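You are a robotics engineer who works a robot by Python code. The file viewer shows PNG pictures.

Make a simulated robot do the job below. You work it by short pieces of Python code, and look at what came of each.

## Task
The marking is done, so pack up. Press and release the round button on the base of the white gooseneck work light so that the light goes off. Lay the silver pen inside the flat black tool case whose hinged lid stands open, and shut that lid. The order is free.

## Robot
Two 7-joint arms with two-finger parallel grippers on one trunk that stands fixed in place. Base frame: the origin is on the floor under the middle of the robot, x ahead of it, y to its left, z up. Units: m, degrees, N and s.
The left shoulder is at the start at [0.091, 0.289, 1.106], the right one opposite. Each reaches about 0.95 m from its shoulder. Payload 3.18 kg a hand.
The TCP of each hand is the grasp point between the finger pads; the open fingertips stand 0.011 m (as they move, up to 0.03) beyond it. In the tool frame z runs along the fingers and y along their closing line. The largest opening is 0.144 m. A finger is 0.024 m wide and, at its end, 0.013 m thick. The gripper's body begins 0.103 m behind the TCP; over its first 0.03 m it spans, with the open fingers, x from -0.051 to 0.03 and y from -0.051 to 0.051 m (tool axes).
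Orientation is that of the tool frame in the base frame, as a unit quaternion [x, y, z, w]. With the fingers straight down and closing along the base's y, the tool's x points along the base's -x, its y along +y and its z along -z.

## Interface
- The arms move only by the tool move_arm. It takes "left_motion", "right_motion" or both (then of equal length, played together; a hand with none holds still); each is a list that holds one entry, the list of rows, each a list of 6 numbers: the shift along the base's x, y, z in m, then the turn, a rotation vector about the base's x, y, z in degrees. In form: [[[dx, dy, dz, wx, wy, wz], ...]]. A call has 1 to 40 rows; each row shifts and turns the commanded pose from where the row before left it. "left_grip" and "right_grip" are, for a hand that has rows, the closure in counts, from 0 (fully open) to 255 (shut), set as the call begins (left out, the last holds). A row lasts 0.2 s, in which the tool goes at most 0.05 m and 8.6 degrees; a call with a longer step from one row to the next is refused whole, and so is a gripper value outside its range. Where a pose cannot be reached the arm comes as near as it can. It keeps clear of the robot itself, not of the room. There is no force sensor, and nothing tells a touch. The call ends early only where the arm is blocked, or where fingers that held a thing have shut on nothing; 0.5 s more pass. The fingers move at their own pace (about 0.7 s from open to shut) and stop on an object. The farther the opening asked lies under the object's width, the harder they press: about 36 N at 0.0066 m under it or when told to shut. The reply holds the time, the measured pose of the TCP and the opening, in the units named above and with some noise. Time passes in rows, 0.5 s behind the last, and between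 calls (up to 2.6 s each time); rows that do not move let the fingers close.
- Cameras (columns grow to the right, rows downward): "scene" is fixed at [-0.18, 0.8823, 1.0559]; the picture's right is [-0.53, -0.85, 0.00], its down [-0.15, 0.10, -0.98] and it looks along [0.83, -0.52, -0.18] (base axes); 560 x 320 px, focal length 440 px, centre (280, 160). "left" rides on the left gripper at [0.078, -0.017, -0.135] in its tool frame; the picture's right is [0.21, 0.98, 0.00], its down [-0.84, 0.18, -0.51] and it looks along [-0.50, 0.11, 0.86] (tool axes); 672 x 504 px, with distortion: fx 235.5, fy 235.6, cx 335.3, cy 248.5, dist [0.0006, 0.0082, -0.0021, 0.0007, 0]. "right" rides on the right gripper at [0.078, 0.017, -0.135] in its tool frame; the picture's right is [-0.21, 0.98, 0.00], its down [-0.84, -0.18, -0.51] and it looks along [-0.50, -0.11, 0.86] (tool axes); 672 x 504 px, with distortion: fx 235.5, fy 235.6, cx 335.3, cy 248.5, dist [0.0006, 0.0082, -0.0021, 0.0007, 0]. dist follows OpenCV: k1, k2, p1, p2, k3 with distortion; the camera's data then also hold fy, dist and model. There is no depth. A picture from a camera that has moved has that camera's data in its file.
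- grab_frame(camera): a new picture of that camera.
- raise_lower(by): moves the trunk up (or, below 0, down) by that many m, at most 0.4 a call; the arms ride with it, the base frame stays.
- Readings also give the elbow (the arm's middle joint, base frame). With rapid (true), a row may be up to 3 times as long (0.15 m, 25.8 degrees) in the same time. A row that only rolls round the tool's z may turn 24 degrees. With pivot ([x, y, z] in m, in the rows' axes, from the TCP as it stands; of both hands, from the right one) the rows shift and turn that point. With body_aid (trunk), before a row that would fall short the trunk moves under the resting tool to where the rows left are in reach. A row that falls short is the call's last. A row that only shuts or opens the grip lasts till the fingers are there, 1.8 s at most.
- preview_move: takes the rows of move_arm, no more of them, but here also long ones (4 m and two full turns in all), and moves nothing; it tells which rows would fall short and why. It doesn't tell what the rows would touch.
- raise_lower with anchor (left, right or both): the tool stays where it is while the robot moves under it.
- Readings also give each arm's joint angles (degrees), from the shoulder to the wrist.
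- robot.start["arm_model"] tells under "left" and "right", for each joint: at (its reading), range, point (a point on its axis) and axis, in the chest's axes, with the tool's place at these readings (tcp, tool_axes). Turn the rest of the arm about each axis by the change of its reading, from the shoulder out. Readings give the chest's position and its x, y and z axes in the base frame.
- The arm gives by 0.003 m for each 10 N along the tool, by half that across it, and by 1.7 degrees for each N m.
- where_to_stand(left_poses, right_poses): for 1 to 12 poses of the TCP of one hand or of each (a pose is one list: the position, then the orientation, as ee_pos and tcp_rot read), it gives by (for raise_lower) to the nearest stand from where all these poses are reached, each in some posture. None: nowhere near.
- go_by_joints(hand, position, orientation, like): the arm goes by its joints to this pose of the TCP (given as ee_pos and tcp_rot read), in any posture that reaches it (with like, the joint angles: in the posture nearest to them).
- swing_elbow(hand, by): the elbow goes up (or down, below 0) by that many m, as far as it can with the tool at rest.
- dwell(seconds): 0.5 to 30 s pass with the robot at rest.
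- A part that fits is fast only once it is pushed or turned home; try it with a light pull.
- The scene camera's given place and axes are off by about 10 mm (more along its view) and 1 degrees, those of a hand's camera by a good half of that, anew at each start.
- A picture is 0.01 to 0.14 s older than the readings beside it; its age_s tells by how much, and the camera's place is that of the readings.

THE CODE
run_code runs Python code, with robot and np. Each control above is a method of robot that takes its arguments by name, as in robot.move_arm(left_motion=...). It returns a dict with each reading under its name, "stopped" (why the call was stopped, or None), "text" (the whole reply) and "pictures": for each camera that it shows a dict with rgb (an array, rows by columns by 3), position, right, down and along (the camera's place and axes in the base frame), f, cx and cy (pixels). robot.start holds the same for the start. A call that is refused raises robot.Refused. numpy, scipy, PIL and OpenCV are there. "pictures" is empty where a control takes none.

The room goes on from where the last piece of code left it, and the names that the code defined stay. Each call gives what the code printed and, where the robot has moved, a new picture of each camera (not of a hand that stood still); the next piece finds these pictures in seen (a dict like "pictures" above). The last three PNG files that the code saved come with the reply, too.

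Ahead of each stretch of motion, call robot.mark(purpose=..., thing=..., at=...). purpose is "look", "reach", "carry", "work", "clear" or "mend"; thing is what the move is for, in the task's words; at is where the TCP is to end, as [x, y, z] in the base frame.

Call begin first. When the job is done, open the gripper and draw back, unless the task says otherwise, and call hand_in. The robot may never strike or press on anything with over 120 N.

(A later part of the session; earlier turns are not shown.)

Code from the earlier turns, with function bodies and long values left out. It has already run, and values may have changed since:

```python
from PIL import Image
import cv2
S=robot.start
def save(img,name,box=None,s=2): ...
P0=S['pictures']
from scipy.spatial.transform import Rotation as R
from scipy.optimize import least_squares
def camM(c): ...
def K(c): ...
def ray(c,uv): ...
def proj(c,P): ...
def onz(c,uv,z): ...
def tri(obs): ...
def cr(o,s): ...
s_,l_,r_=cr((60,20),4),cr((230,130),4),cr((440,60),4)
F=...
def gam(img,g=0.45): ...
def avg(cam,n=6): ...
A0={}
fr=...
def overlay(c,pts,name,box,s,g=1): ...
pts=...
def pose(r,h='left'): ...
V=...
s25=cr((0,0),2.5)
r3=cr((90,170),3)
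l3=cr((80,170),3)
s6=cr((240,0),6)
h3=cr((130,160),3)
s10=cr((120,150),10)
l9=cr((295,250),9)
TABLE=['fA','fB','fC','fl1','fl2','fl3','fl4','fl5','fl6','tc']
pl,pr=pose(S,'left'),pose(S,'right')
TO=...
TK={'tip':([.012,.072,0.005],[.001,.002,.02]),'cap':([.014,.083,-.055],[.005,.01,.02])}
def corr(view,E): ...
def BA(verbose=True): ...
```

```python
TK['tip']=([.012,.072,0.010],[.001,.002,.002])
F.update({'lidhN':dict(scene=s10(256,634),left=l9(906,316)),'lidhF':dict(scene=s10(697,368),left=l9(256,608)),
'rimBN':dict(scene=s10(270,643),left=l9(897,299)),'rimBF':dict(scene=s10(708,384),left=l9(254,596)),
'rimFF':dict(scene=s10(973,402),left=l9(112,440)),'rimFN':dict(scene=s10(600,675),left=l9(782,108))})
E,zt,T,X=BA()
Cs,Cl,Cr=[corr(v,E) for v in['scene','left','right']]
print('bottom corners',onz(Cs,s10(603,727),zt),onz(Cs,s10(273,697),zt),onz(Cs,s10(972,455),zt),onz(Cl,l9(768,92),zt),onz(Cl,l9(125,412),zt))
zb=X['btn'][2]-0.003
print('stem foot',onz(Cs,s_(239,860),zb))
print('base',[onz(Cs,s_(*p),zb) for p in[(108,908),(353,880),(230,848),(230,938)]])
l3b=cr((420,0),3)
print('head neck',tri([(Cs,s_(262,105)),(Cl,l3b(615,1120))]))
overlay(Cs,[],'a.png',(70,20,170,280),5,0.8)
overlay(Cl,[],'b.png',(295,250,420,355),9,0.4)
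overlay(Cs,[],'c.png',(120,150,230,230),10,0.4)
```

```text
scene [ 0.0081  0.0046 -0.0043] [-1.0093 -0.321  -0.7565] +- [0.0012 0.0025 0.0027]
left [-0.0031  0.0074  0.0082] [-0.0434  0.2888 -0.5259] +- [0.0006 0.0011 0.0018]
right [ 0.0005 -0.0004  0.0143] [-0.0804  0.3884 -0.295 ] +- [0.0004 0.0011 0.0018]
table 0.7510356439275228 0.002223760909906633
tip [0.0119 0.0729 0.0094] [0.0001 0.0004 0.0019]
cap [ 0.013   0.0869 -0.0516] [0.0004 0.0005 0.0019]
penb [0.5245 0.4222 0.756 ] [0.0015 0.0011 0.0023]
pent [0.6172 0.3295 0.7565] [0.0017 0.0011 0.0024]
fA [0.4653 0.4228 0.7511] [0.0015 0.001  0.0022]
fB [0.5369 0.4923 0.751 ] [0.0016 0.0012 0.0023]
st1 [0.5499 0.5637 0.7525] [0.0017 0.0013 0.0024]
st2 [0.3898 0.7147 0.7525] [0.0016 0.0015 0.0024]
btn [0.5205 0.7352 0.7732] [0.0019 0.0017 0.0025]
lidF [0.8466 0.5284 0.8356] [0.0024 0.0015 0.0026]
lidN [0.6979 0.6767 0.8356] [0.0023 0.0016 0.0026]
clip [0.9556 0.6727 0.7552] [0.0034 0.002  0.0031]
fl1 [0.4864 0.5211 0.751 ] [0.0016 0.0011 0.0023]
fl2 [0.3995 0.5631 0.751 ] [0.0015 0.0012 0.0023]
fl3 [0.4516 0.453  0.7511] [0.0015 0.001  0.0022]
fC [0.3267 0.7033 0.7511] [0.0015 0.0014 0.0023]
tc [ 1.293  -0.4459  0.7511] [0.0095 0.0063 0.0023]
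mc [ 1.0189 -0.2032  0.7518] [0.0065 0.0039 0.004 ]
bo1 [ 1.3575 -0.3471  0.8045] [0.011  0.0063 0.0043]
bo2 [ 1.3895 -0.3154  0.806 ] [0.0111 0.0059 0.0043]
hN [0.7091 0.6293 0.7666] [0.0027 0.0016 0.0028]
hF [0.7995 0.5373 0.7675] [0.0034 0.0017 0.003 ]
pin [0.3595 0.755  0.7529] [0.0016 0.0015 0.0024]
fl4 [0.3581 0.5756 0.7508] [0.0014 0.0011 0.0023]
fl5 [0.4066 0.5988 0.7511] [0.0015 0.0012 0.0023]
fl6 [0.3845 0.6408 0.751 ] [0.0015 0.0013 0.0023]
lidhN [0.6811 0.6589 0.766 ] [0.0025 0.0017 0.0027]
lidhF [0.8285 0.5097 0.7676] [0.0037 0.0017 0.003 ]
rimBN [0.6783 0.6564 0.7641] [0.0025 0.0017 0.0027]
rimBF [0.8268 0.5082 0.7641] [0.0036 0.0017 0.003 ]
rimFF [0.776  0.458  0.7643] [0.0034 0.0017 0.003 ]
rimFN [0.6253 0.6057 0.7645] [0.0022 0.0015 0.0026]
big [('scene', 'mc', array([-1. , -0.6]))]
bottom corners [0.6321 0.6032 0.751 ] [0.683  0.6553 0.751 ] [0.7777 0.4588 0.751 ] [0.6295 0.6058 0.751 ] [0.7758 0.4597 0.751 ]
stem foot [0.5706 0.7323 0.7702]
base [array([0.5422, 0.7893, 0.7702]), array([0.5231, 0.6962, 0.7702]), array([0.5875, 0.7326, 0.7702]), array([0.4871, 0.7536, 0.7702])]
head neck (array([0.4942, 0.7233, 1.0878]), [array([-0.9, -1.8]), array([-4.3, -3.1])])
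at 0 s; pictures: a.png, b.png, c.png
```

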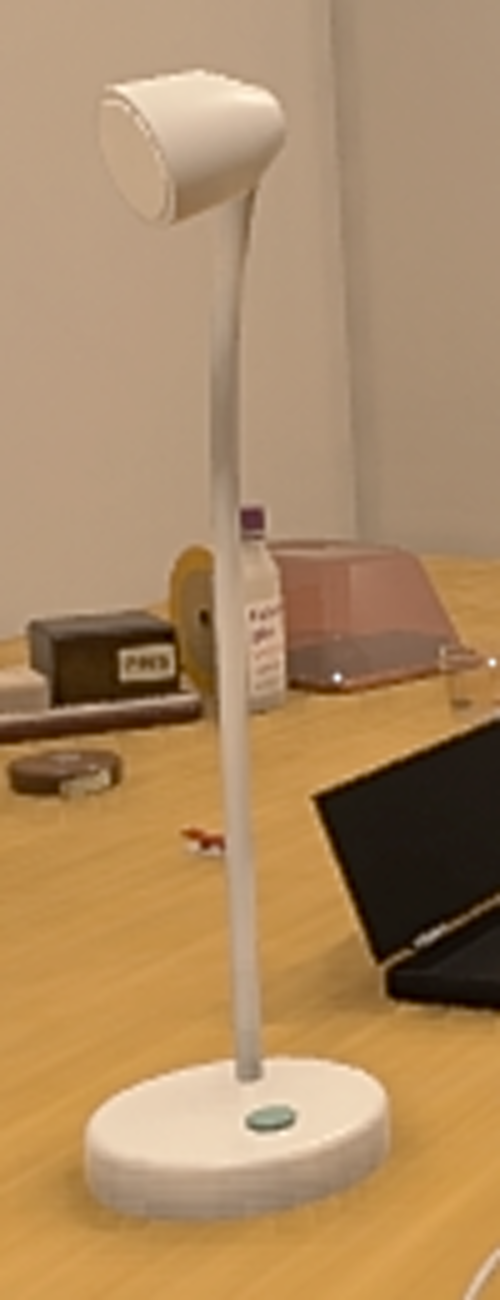

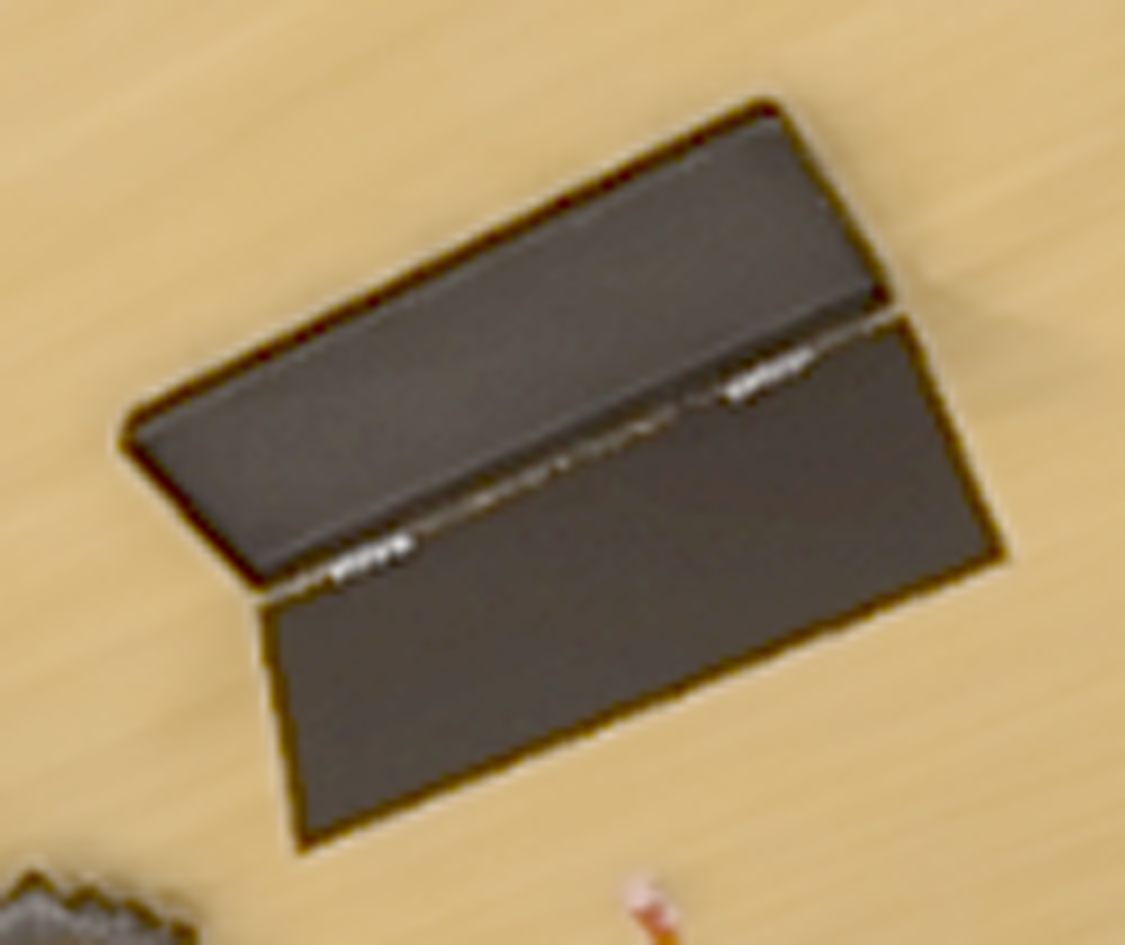

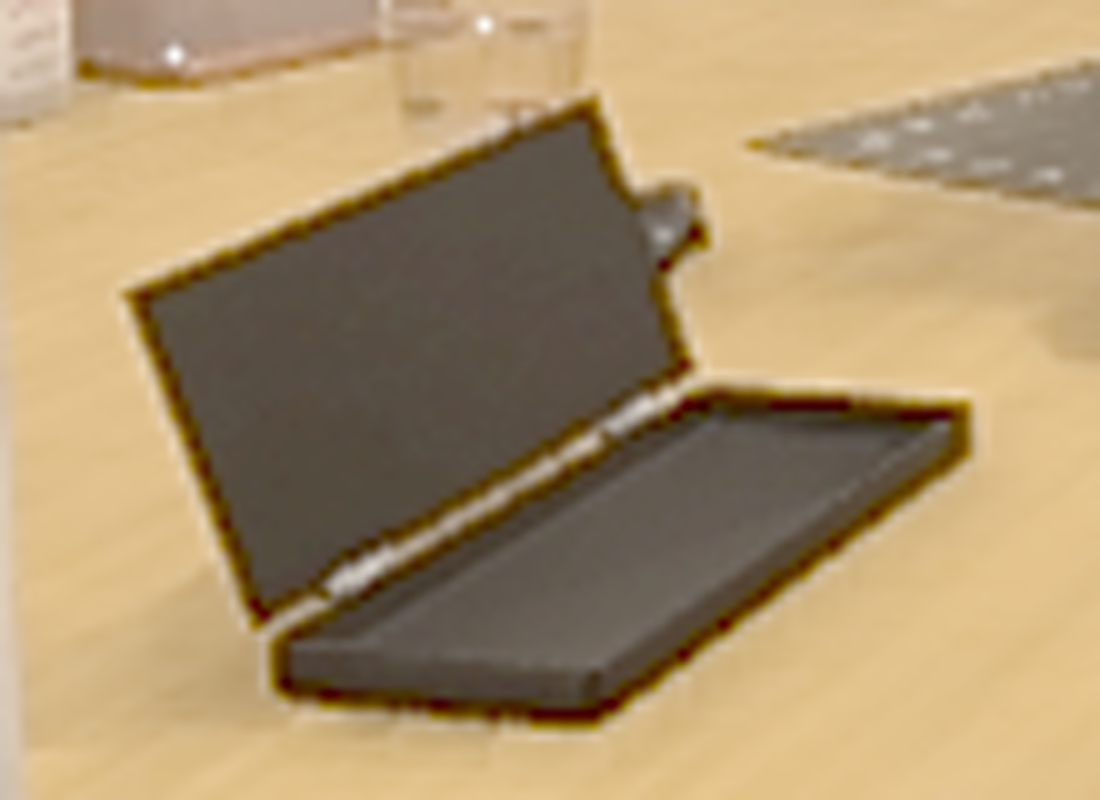

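```python
Rd=R.from_quat([0,1,0,0])
Rz=lambda a:R.from_euler('z',a,degrees=True)
n=np.array([1,1,0])/2**.5;u=np.array([1,-1,0])/2**.5;Z=np.array([0,0,1.])
rv=lambda ax,a:R.from_rotvec(np.array(ax,float)/np.linalg.norm(ax)*np.radians(a))
Rp=Rz(-45)*Rd
def P7(p,r): return [float(v) for v in list(p)+list(r.as_quat())]
def tilt(az,t): # fingers lean toward azimuth az by t
    d=np.array([np.cos(np.radians(az)),np.sin(np.radians(az)),0]);return rv(np.cross(d,Z),t)
Rb=tilt(45,35)*Rz(45)*Rd
Rb2=tilt(45,35)*Rp
print(Rb.apply([0,0,1]))
ps={'pen':P7([.571,.376,.783],Rp),'case':P7([.7266,.557,.787],Rp),'caseup':P7([.7266,.557,.89],Rp),'lid':P7([.80,.63,.85],Rp),'lidup':P7([.80,.63,.89],Rp),'lidN':P7([.76,.67,.85],Rp),'btn':P7([.508,.723,.80],Rb),'btn2':P7([.508,.723,.80],Rb2)}
for k,p in ps.items():
    print(k,robot.where_to_stand(left_poses=[p])['text'])
print(robot.where_to_stand(left_poses=list(ps.values())))
p0,R0=pose(S)
def rel(seq,p,r):
    rows=[]
    for q,s in seq:
        q=np.array(q);rows.append([float(v) for v in np.r_[q-p,np.degrees((s*r.inv()).as_rotvec())]]);p,r=q,s
    return rows
print(robot.preview_move(left_motion=[rel([([.571,.376,.85],Rp),([.571,.376,.783],Rp),([.571,.376,.83],Rp),([.7266,.557,.83],Rp),([.7266,.557,.787],Rp),([.7266,.557,.89],Rp),([.8,.63,.89],Rp)],p0,R0)]))
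```

```text
[ 0.4056  0.4056 -0.8192]
pen by: 0.0
case by: -0.1
caseup by: -0.1
lid by: None
lidup by: None
lidN by: None
btn by: 0.0
btn2 by: 0.0
{'stopped': None, 'text': 'by: None', 'by': None, 'pictures': {}}
{'stopped': None, 'text': 'left hand would fall short: row 5, 6, 7 (row 5: joint 1, 2, 5 at its end (1 is at the shoulder); short by 0.042 m and 0.0 degrees; no clear posture reaches the last pose from here; with body_aid the robot looks for a place from which the rows are in reach)', 'left hand would fall short': 'row 5, 6, 7 (row 5: joint 1, 2, 5 at its end (1 is at the shoulder); short by 0.042 m and 0.0 degrees; no clear posture reaches the last pose from here; with body_aid the robot looks for a place from which the rows are in reach)', 'pictures': {}}
at 0 s; pictures: scene
```

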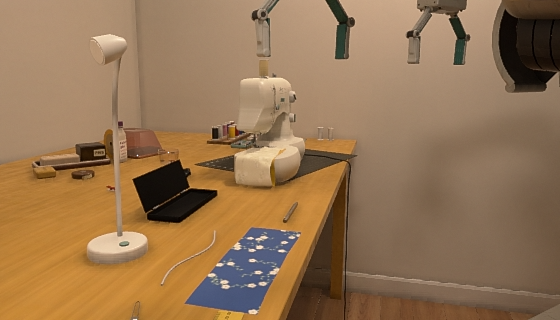

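```python
AM=S['arm_model']['left'];q0=np.array(AM['at']);LIM=np.array(AM['range']);PT=np.array(AM['point']);AX=np.array(AM['axis']);AX/=np.linalg.norm(AX,axis=1)[:,None]
chest=[np.array(S['chest position']),np.array(S['chest axes']).T]
def fk(q,ch=None):
    ch=ch or chest
    M=np.eye(3);t=np.zeros(3);pts=[]
    for i in range(7):
        pts.append(M@PT[i]+t)
        Ri=cv2.Rodrigues(AX[i]*np.radians(q[i]-q0[i]))[0]
        t=t+M@(PT[i]-Ri@PT[i]);M=M@Ri
    p=M@np.array(AM['tcp'])+t
    return ch[0]+ch[1]@p,R.from_matrix(ch[1]@M@np.array(AM['tool_axes']).T),np.array(pts)@ch[1].T+ch[0]
p,r,pts=fk(q0);print(p,r.as_quat());print(pts)
def ik(p,r,qs,w=0.002):
    def f(q):
        a,b,_=fk(q);return np.r_[(a-p)*100,(b*r.inv()).as_rotvec()*30,(q-qs)*w]
    o=least_squares(f,np.clip(qs,LIM[:,0]+.01,LIM[:,1]-.01),bounds=(LIM[:,0],LIM[:,1]))
    return o.x,np.linalg.norm(o.fun[:3])/100
for nm,pp in [('case',[.7266,.557,.787]),('caseup',[.7266,.557,.87]),('lid',[.79,.62,.85]),('lidup',[.79,.62,.88]),('lidN',[.745,.665,.85]),('lidNup',[.745,.665,.88])]:
    out=[]
    for az,t in [(25,10),(25,15),(25,20),(25,30),(25,40),(-45,15),(-45,30),(0,20),(0,30)]:
        out.append(((az,t),robot.where_to_stand(left_poses=[P7(pp,tilt(az,t)*Rp)])['by'],round(ik(np.array(pp),tilt(az,t)*Rp,q0)[1],3)))
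    print(nm,out)
```

```text
[0.4221 0.4543 1.0837] [-0.0008  1.      0.0002  0.0005]
[[0.0912 0.2165 1.1059]
 [0.0912 0.2895 1.1059]
 [0.0848 0.3697 1.1797]
 [0.1004 0.5549 1.3567]
 [0.2106 0.5364 1.3642]
 [0.4217 0.4542 1.3347]
 [0.4218 0.4542 1.2797]]
case [((25, 10), -0.1, np.float64(0.0)), ((25, 15), -0.1, np.float64(0.0)), ((25, 20), -0.1, np.float64(0.0)), ((25, 30), -0.1, np.float64(0.0)), ((25, 40), 0.0, np.float64(0.0)), ((-45, 15), -0.1, np.float64(0.002)), ((-45, 30), -0.1, np.float64(0.007)), ((0, 20), -0.1, np.float64(0.0)), ((0, 30), -0.1, np.float64(0.0))]
caseup [((25, 10), -0.1, np.float64(0.0)), ((25, 15), -0.1, np.float64(0.0)), ((25, 20), -0.1, np.float64(0.0)), ((25, 30), 0.0, np.float64(0.0)), ((25, 40), 0.0, np.float64(0.0)), ((-45, 15), -0.1, np.float64(0.0)), ((-45, 30), -0.1, np.float64(0.0)), ((0, 20), -0.1, np.float64(0.0)), ((0, 30), -0.1, np.float64(0.0))]
lid [((25, 10), None, np.float64(0.022)), ((25, 15), -0.1, np.float64(0.01)), ((25, 20), -0.1, np.float64(0.0)), ((25, 30), -0.1, np.float64(0.0)), ((25, 40), -0.1, np.float64(0.0)), ((-45, 15), None, np.float64(0.038)), ((-45, 30), None, np.float64(0.038)), ((0, 20), -0.1, np.float64(0.004)), ((0, 30), -0.1, np.float64(0.0))]
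lidup [((25, 10), None, np.float64(0.02)), ((25, 15), -0.1, np.float64(0.007)), ((25, 20), -0.1, np.float64(0.0)), ((25, 30), -0.1, np.float64(0.0)), ((25, 40), -0.1, np.float64(0.0)), ((-45, 15), None, np.float64(0.035)), ((-45, 30), None, np.float64(0.033)), ((0, 20), -0.1, np.float64(0.0)), ((0, 30), -0.1, np.float64(0.0))]
lidN [((25, 10), -0.1, np.float64(0.01)), ((25, 15), -0.1, np.float64(0.0)), ((25, 20), -0.1, np.float64(0.0)), ((25, 30), -0.1, np.float64(0.0)), ((25, 40), -0.1, np.float64(0.0)), ((-45, 15), None, np.float64(0.029)), ((-45, 30), None, np.float64(0.032)), ((0, 20), -0.1, np.float64(0.0)), ((0, 30), -0.1, np.float64(0.0))]
lidNup [((25, 10), None, np.float64(0.007)), ((25, 15), -0.1, np.float64(0.0)), ((25, 20), -0.1, np.float64(0.0)), ((25, 30), -0.1, np.float64(0.0)), ((25, 40), -0.1, np.float64(0.0)), ((-45, 15), None, np.float64(0.026)), ((-45, 30), None, np.float64(0.027)), ((0, 20), -0.1, np.float64(0.0)), ((0, 30), -0.1, np.float64(0.0))]
at 0 s; pictures: scene
```

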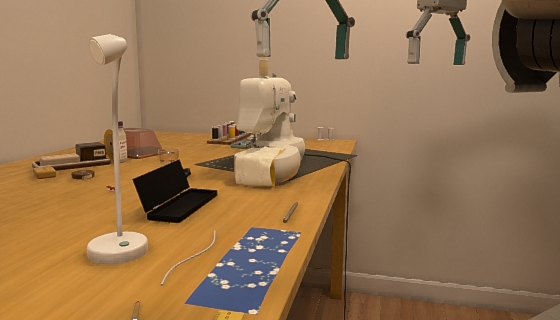

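```python
cc=np.array([.7266,.557,0])
for t in [0,8,15]:
  for z in [.785,.87]:
    print(t,z,[(d,robot.where_to_stand(left_poses=[P7(cc+d*n+z*Z,tilt(45,t)*Rp)])['by']) for d in [0,.01,.02,.03,.04,.05,.06,.07,.08,.09,.1]])
print(robot.where_to_stand(left_poses=[ps[k] for k in['pen','case','caseup','btn','btn2']]))
Rb3=tilt(-45,-30)*Rp
for nm,pp,rr in [('pen',[.571,.376,.783],Rp),('case',[.7,.54,.787],Rp),('btn',[.508,.723,.8],Rb),('btn2',[.508,.723,.8],Rb2),('btn4',[.508,.723,.8],tilt(20,35)*Rz(20)*Rd)]:
    q,e=ik(np.array(pp),rr,q0);print(nm,q.round(0),round(e,4),fk(q)[2][3])
```

```text
0 0.785 [(0, -0.1), (0.01, -0.1), (0.02, -0.1), (0.03, -0.1), (0.04, None), (0.05, None), (0.06, None), (0.07, None), (0.08, None), (0.09, None), (0.1, None)]
0 0.87 [(0, -0.1), (0.01, -0.1), (0.02, -0.1), (0.03, None), (0.04, None), (0.05, None), (0.06, None), (0.07, None), (0.08, None), (0.09, None), (0.1, None)]
8 0.785 [(0, -0.1), (0.01, -0.1), (0.02, -0.1), (0.03, -0.1), (0.04, -0.1), (0.05, -0.1), (0.06, -0.1), (0.07, -0.1), (0.08, None), (0.09, None), (0.1, None)]
8 0.87 [(0, -0.1), (0.01, -0.1), (0.02, -0.1), (0.03, -0.1), (0.04, -0.1), (0.05, -0.1), (0.06, -0.1), (0.07, None), (0.08, None), (0.09, None), (0.1, None)]
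15 0.785 [(0, -0.1), (0.01, -0.1), (0.02, -0.1), (0.03, -0.1), (0.04, -0.1), (0.05, -0.1), (0.06, -0.1), (0.07, -0.1), (0.08, -0.1), (0.09, -0.1), (0.1, -0.1)]
15 0.87 [(0, -0.1), (0.01, -0.1), (0.02, -0.1), (0.03, -0.1), (0.04, -0.1), (0.05, -0.1), (0.06, -0.1), (0.07, -0.1), (0.08, -0.1), (0.09, -0.1), (0.1, None)]
{'stopped': None, 'text': 'by: -0.1', 'by': -0.1, 'pictures': {}}
pen [-45. 139.  27. 101. 129. -58.   9.] 0.0 [0.344  0.5162 1.2407]
case [-63. 144.  30.  50. 158. -76. -28.] 0.0 [0.3899 0.4922 1.1623]
btn [ 16. 102. -32. 107.  69. -55.  96.] 0.0 [0.1124 0.6487 1.1692]
btn2 [  9. 105. -28. 107.  68. -52.   8.] 0.0 [0.1212 0.6449 1.1847]
btn4 [ 23. 107. -46. 103.  80. -28.  51.] 0.0 [0.0954 0.6437 1.1954]
at 0 s; pictures: scene
```

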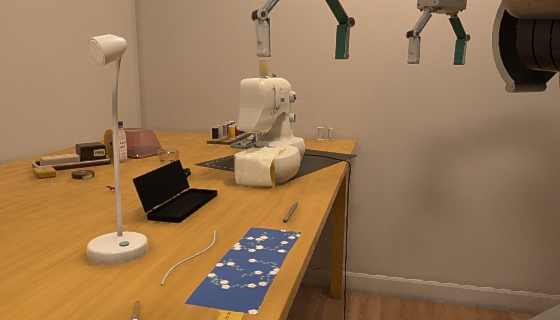

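```python
robot.mark(purpose='reach',thing='silver pen',at=[.571,.376,.783])
r1=robot.raise_lower(by=-0.14)
print(r1['text'])
chest[:]=[np.array(r1['chest position']),np.array(r1['chest axes']).T]
A1={c:avg(c,3)[0] for c in['scene','left','right']}
p,r=pose(r1)
print(robot.preview_move(left_motion=[rel([([.571,.376,.85],Rp),([.571,.376,.783],Rp),([.571,.376,.83],Rp),([.7266,.557,.83],Rp),([.7266,.557,.787],Rp),([.7266,.557,.87],Rp),(cc+.02*n+.87*Z,Rp),(cc+.04*n+.87*Z,Rp),(cc+.06*n+.87*Z,Rp)],p,r)])['text'])
save(A1['scene']['rgb'],'a.png',None,2.5);save(A1['left']['rgb'],'b.png',None,2);save(A1['right']['rgb'],'c.png',None,2)
```

```text
time_s: 2.4
left_ee_pos: [0.4583, 0.4523, 0.8208]
left_tcp_rot: [-0.001, 0.982, 0.0, -0.19]
left_opening: 0.1438
left_joint angles: [27.7, 126.1, 7.4, 117.5, 163.7, -106.8, 60.2]
left_elbow: [0.2554, 0.5826, 1.1631]
right_ee_pos: [0.4953, 0.0369, 0.9417]
right_tcp_rot: [0.0, 1.0, 0.0, 0.0]
right_opening: 0.1436
right_joint angles: [162.9, 6.5, -85.3, 97.5, -94.5, 114.3, -124.4]
right_elbow: [0.4868, -0.3004, 1.1561]
trunk travel left (down, up): [-0.05, 0.32]
chest position: [0.166, 0.0005, 0.9696]
chest axes: [[0.7633, -0.0001, -0.6461], [0.0, 1.0, -0.0001], [0.6461, 0.0001, 0.7633]]
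the left hand was carried 0.037 m aside
every row is in reach
at 2 s; pictures: scene, right, left, a.png, b.png, c.png
```

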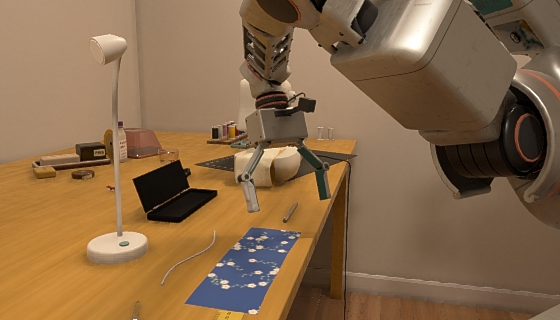

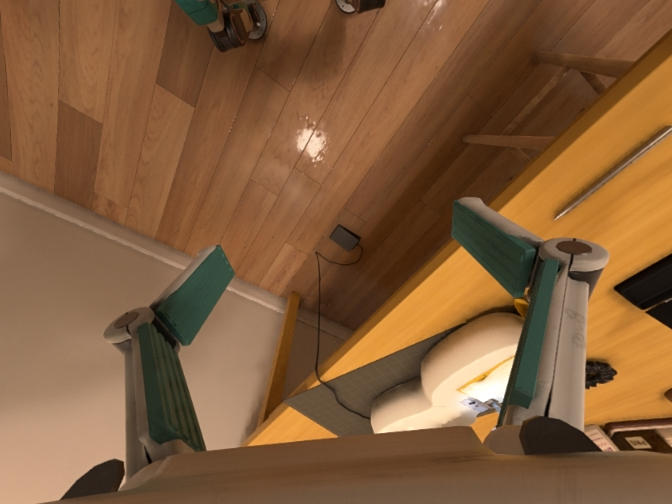

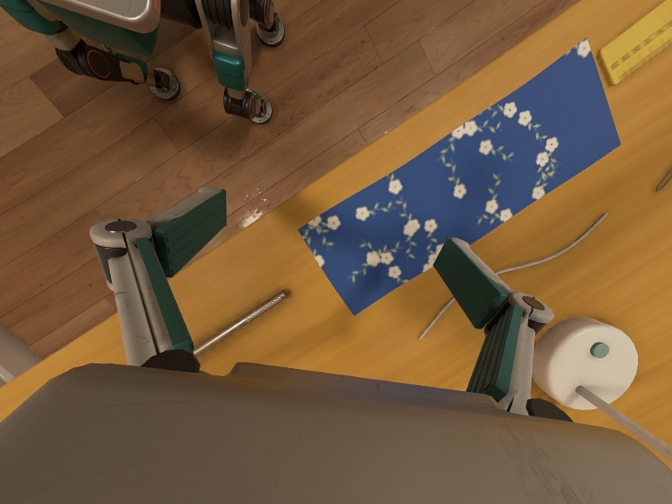

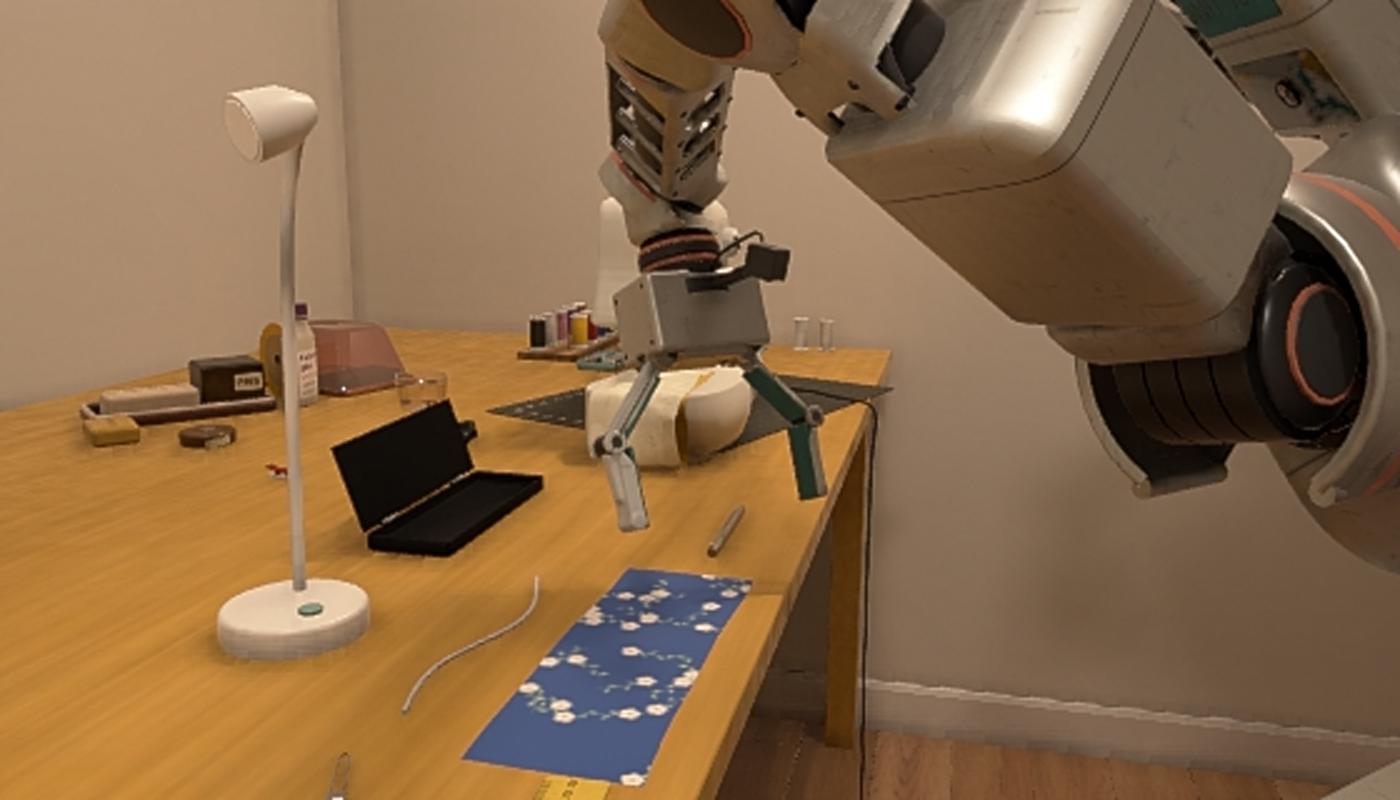

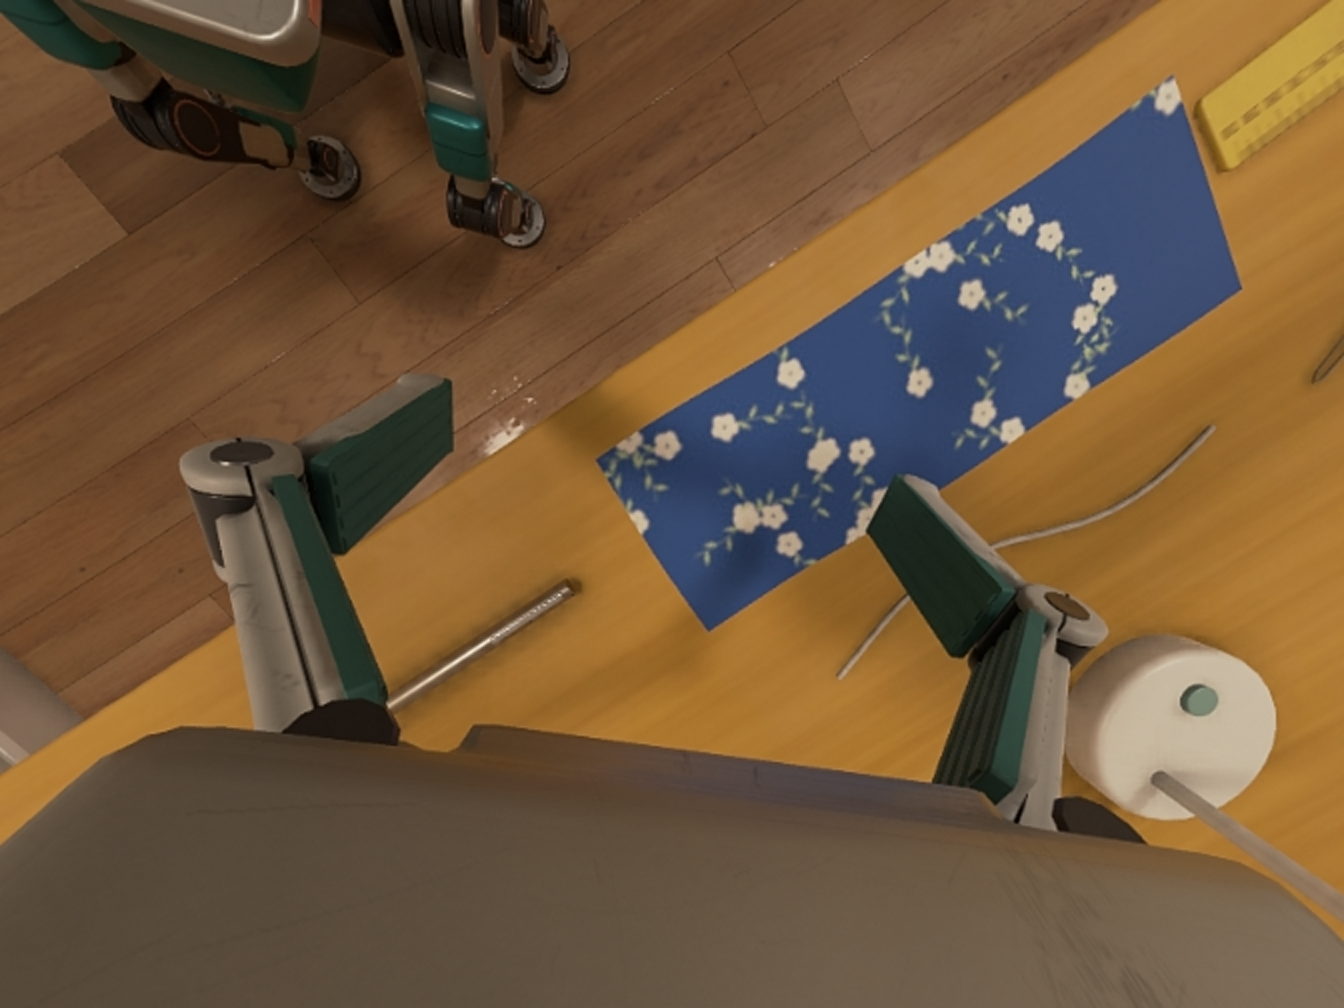

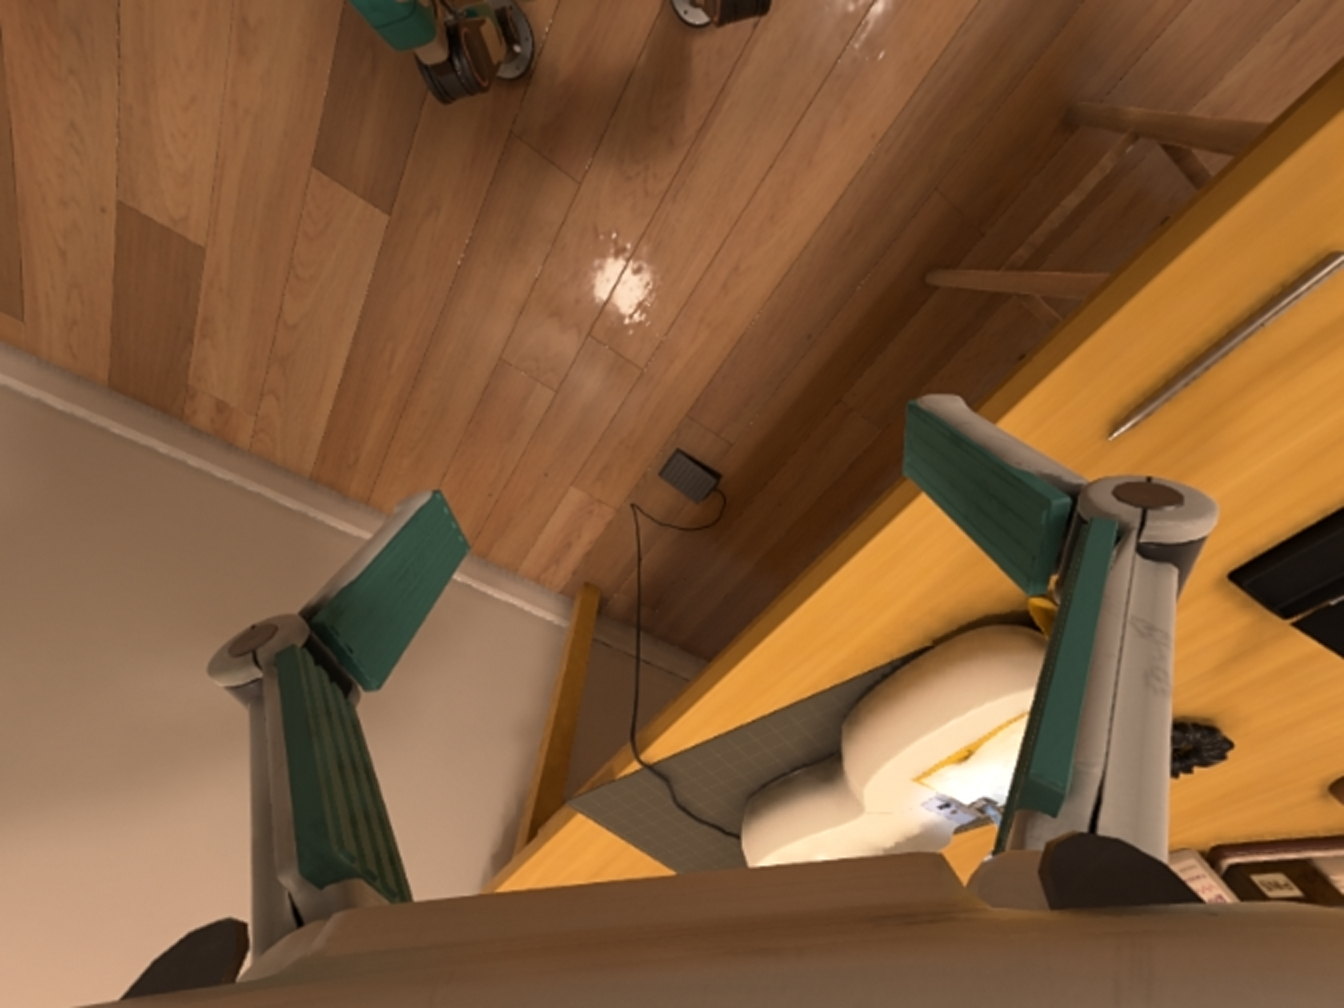

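```python
p1=pose(r1);f2=cr((0,0),2)
V['l1']=('left',A1['left'],p1);V['r1']=('right',A1['right'],pose(r1,'right'))
for k,uv in dict(penb=(573,587),fA=(596,460),fB=(709,631),fC=(1242,288),st1=(840,677),st2=(1213,427),btn=(1202,700),fl1=(789,544),fl2=(919,382),fl3=(667,445),fl4=(972,294),fl5=(983,412),fl6=(1076,386),pin=(1314,381)).items(): F[k]['l1']=f2(*uv)
for k,uv in dict(pent=(1110,438),mc=(567,802),rimFF=(1227,577)).items(): F[k]['r1']=f2(*uv)
F['stem']=dict(scene=s_(239,861),l1=f2(1159,779))
TO+=[('scene',p1,'cap',1,1,s25(616,440)),('scene',p1,'cap',1,-1,s25(816,415))]
E,zt,T,X=BA()
Cs=corr('scene',E)
pts=[p1[0]+p1[1].apply(T[k]*[sx,sy,1]) for k in T for sx in(-1,1) for sy in(-1,1)]
c=dict(Cs);c['rgb']=A1['scene']['rgb']
overlay(c,pts,'a.png',(220,80,350,230),7,0.7)
overlay(corr('l1',E),[X['btn'],X['stem']],'b.png',(520,300,672,470),6,0.8)
```

```text
scene [ 0.0083  0.0053 -0.0055] [-0.9678 -0.3872 -0.5999] +- [0.0011 0.0014 0.0014]
left [-0.0036  0.0068  0.0086] [-0.1976  0.4241 -0.5173] +- [0.0003 0.0005 0.0014]
right [ 0.0001 -0.001   0.0145] [-0.2632  0.5242 -0.2593] +- [0.0002 0.0005 0.0014]
table 0.7508399544137133 0.0013423712157648038
tip [0.0119 0.0729 0.0096] [0.0001 0.0003 0.0015]
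cap [ 0.0133  0.0867 -0.0515] [0.0003 0.0004 0.0015]
penb [0.5256 0.4239 0.7554] [0.0009 0.0004 0.0016]
pent [0.619  0.3297 0.7548] [0.0009 0.0007 0.0018]
fA [0.466  0.4237 0.7508] [0.0008 0.0004 0.0014]
fB [0.5379 0.4933 0.7509] [0.0009 0.0005 0.0015]
st1 [0.5506 0.565  0.7526] [0.001  0.0007 0.0016]
st2 [0.3905 0.716  0.7526] [0.0008 0.0008 0.0014]
btn [0.5218 0.7366 0.7736] [0.0009 0.001  0.0016]
lidF [0.8474 0.5296 0.8366] [0.0017 0.001  0.0022]
lidN [0.6985 0.6779 0.8362] [0.0019 0.001  0.0021]
clip [0.9567 0.6744 0.7567] [0.0022 0.0013 0.0024]
fl1 [0.4874 0.5222 0.7508] [0.0008 0.0005 0.0014]
fl2 [0.4002 0.5642 0.7507] [0.0008 0.0006 0.0014]
fl3 [0.4526 0.454  0.7508] [0.0008 0.0004 0.0014]
fC [0.3272 0.7046 0.751 ] [0.0008 0.0008 0.0013]
tc [ 1.2978 -0.4472  0.7509] [0.0061 0.0038 0.0015]
mc [ 1.0195 -0.2037  0.7492] [0.0057 0.0029 0.0032]
bo1 [ 1.3627 -0.3483  0.8047] [0.0083 0.0047 0.0039]
bo2 [ 1.3946 -0.3163  0.8065] [0.0084 0.0044 0.0039]
hN [0.7099 0.6305 0.767 ] [0.0021 0.0011 0.0022]
hF [0.8003 0.5385 0.768 ] [0.0027 0.0012 0.0025]
pin [0.3602 0.7564 0.7528] [0.0008 0.0008 0.0013]
fl4 [0.3577 0.577  0.7509] [0.0008 0.0006 0.0013]
fl5 [0.407  0.5997 0.7509] [0.0008 0.0006 0.0014]
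fl6 [0.3855 0.6418 0.7506] [0.0008 0.0007 0.0014]
lidhN [0.6819 0.6602 0.7664] [0.002  0.0011 0.0021]
lidhF [0.8294 0.511  0.7682] [0.0029 0.0012 0.0025]
rimBN [0.6791 0.6577 0.7645] [0.002  0.001  0.0021]
rimBF [0.8276 0.5094 0.7646] [0.0029 0.0012 0.0025]
rimFF [0.7807 0.4579 0.7554] [0.002  0.0011 0.0024]
rimFN [0.6261 0.6069 0.7647] [0.0017 0.001  0.002 ]
stem [0.5684 0.7343 0.7712] [0.001  0.001  0.0017]
big [('scene', 'rimFF', array([0.3, 3.4])), ('left', 'rimFF', array([-0.1, -1.1])), ('right', 'pent', array([-1.3,  0.1])), ('right', 'mc', array([-0.9, -1.8])), ('r1', 'rimFF', array([0.3, 2.6]))]
at 2 s; pictures: a.png, b.png
```

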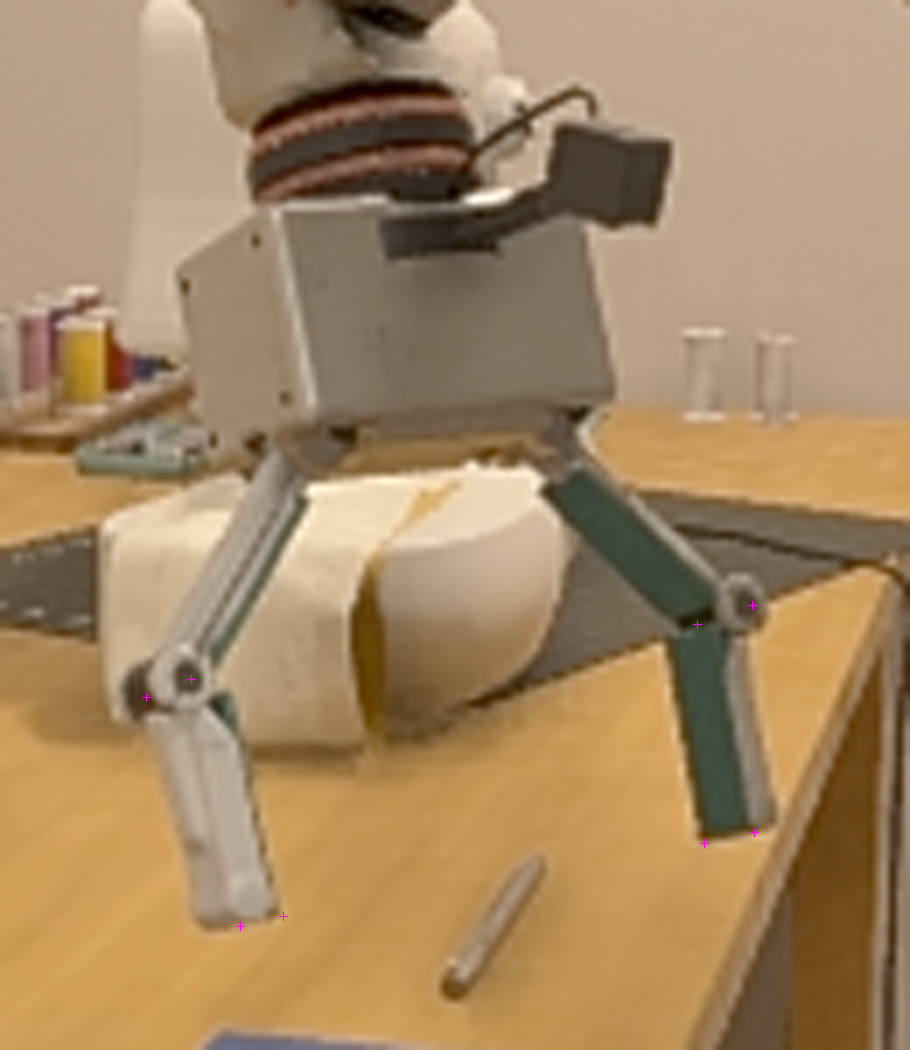

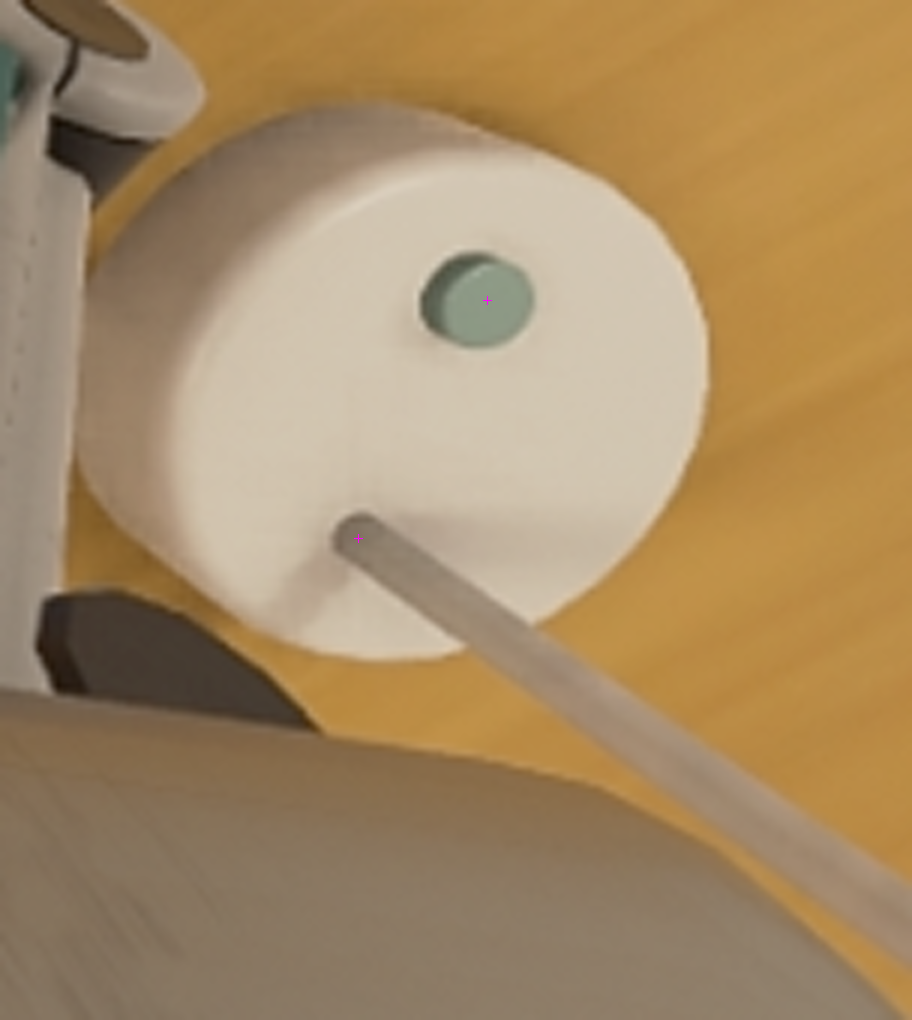

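```python
del F['rimFF']['r1']; del F['mc']['r1']
from scipy.spatial.transform import Slerp
from scipy.ndimage import gaussian_filter1d
last=r1
def path(way,start=None,step=.03,ang=6.5,smooth=0.0,minrows=2):
    p,r=start or cmd
    Ps=np.array([p]+[np.array(w[0],float) for w in way]);Rs=R.concatenate([r]+[w[1] for w in way])
    L=np.array([max(np.linalg.norm(Ps[i+1]-Ps[i])/step,np.degrees((Rs[i+1]*Rs[i].inv()).magnitude())/ang,1e-3) for i in range(len(way))])
    s=np.r_[0,np.cumsum(L)];N=max(int(np.ceil(s[-1]+1)),minrows)
    w=np.ones(N);
    if N>2: w[0]=w[-1]=.5
    t=np.r_[0,np.cumsum(w)]/w.sum()*s[-1];t[-1]=s[-1]
    d=np.linspace(0,s[-1],801);D=np.array([np.interp(d,s,Ps[:,k]) for k in range(3)]).T
    if smooth:
        Dp=np.r_[2*D[0]-D[:0:-1],D,2*D[-1]-D[-2::-1]]
        D=gaussian_filter1d(Dp,smooth/s[-1]*800,axis=0)[800:1601]
    Q=np.array([np.interp(t,d,D[:,k]) for k in range(3)]).T;RR=Slerp(s,Rs)(np.clip(t,0,s[-1]))
    seq=[(Q[i],RR[i]) for i in range(1,N+1)]
    return rel(seq,p,r),seq
cmd=pose(r1)
def go(way,grip=None,**k):
    global last,cmd
    rows,seq=path(way,**k)
    a=dict(left_motion=[rows])
    if grip is not None:a['left_grip']=int(grip)
    last=robot.move_arm(**a);print(len(rows),'rows');print('\n'.join(l for l in last['text'].split('\n') if not l.startswith('right')),last['stopped'])
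    chest[:]=[np.array(last['chest position']),np.array(last['chest axes']).T]
    p,r=pose(last);print('err',p-seq[-1][0],np.degrees((r*seq[-1][1].inv()).as_rotvec()))
    cmd=(p,r)
    return last
def prev(way,**k): print(robot.preview_move(left_motion=[path(way,**k)[0]])['text'])
pen=np.array([.571,.378,0])
way=[(pen+[-.03,.02,.83],Slerp([0,1],R.concatenate([cmd[1],Rp]))(.8)),(pen+.81*Z,Rp)]
prev(way,smooth=.7)
robot.mark(purpose='reach',thing='silver pen',at=[.571,.378,.783])
r2=go(way,grip=195,smooth=.7)
A2={c:avg(c,4)[0] for c in['scene','left']}
def cur(A,k): return corr((k,A[k],None),E)
p2=pose(r2);o=r2['left_opening']
pts=[p2[0]+p2[1].apply([sx*.012,sy*o/2,.029]) for sx in(-1,1) for sy in(-1,1)]+[X['penb'],X['pent']]
overlay(cur(A2,'scene'),pts,'a.png',(250,130,340,230),10,0.7)
overlay(cur(A2,'left'),pts,'b.png',(230,110,450,340),5,0.7)
```

```text
every row is in reach
9 rows
time_s: 4.7
left_ee_pos: [0.5709, 0.3786, 0.8094]
left_tcp_rot: [0.381, 0.925, 0.001, -0.005]
left_opening: 0.0336
left_joint angles: [9.0, 122.7, 35.6, 118.0, 142.2, -92.8, 26.5]
left_elbow: [0.3144, 0.5836, 1.1263]
left joints allow a turn about the tool's z of: [220.0, -170.0]
trunk travel left (down, up): [-0.05, 0.32]
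chest position: [0.1665, -0.0001, 0.9687]
chest axes: [[0.7607, 0.0, -0.6491], [0.0, 1.0, 0.0001], [0.6491, 0.0, 0.7607]] None
err [-0.0001  0.0006 -0.0006] [0.325  0.4853 0.2273]
at 5 s; pictures: scene, left, a.png, b.png
```

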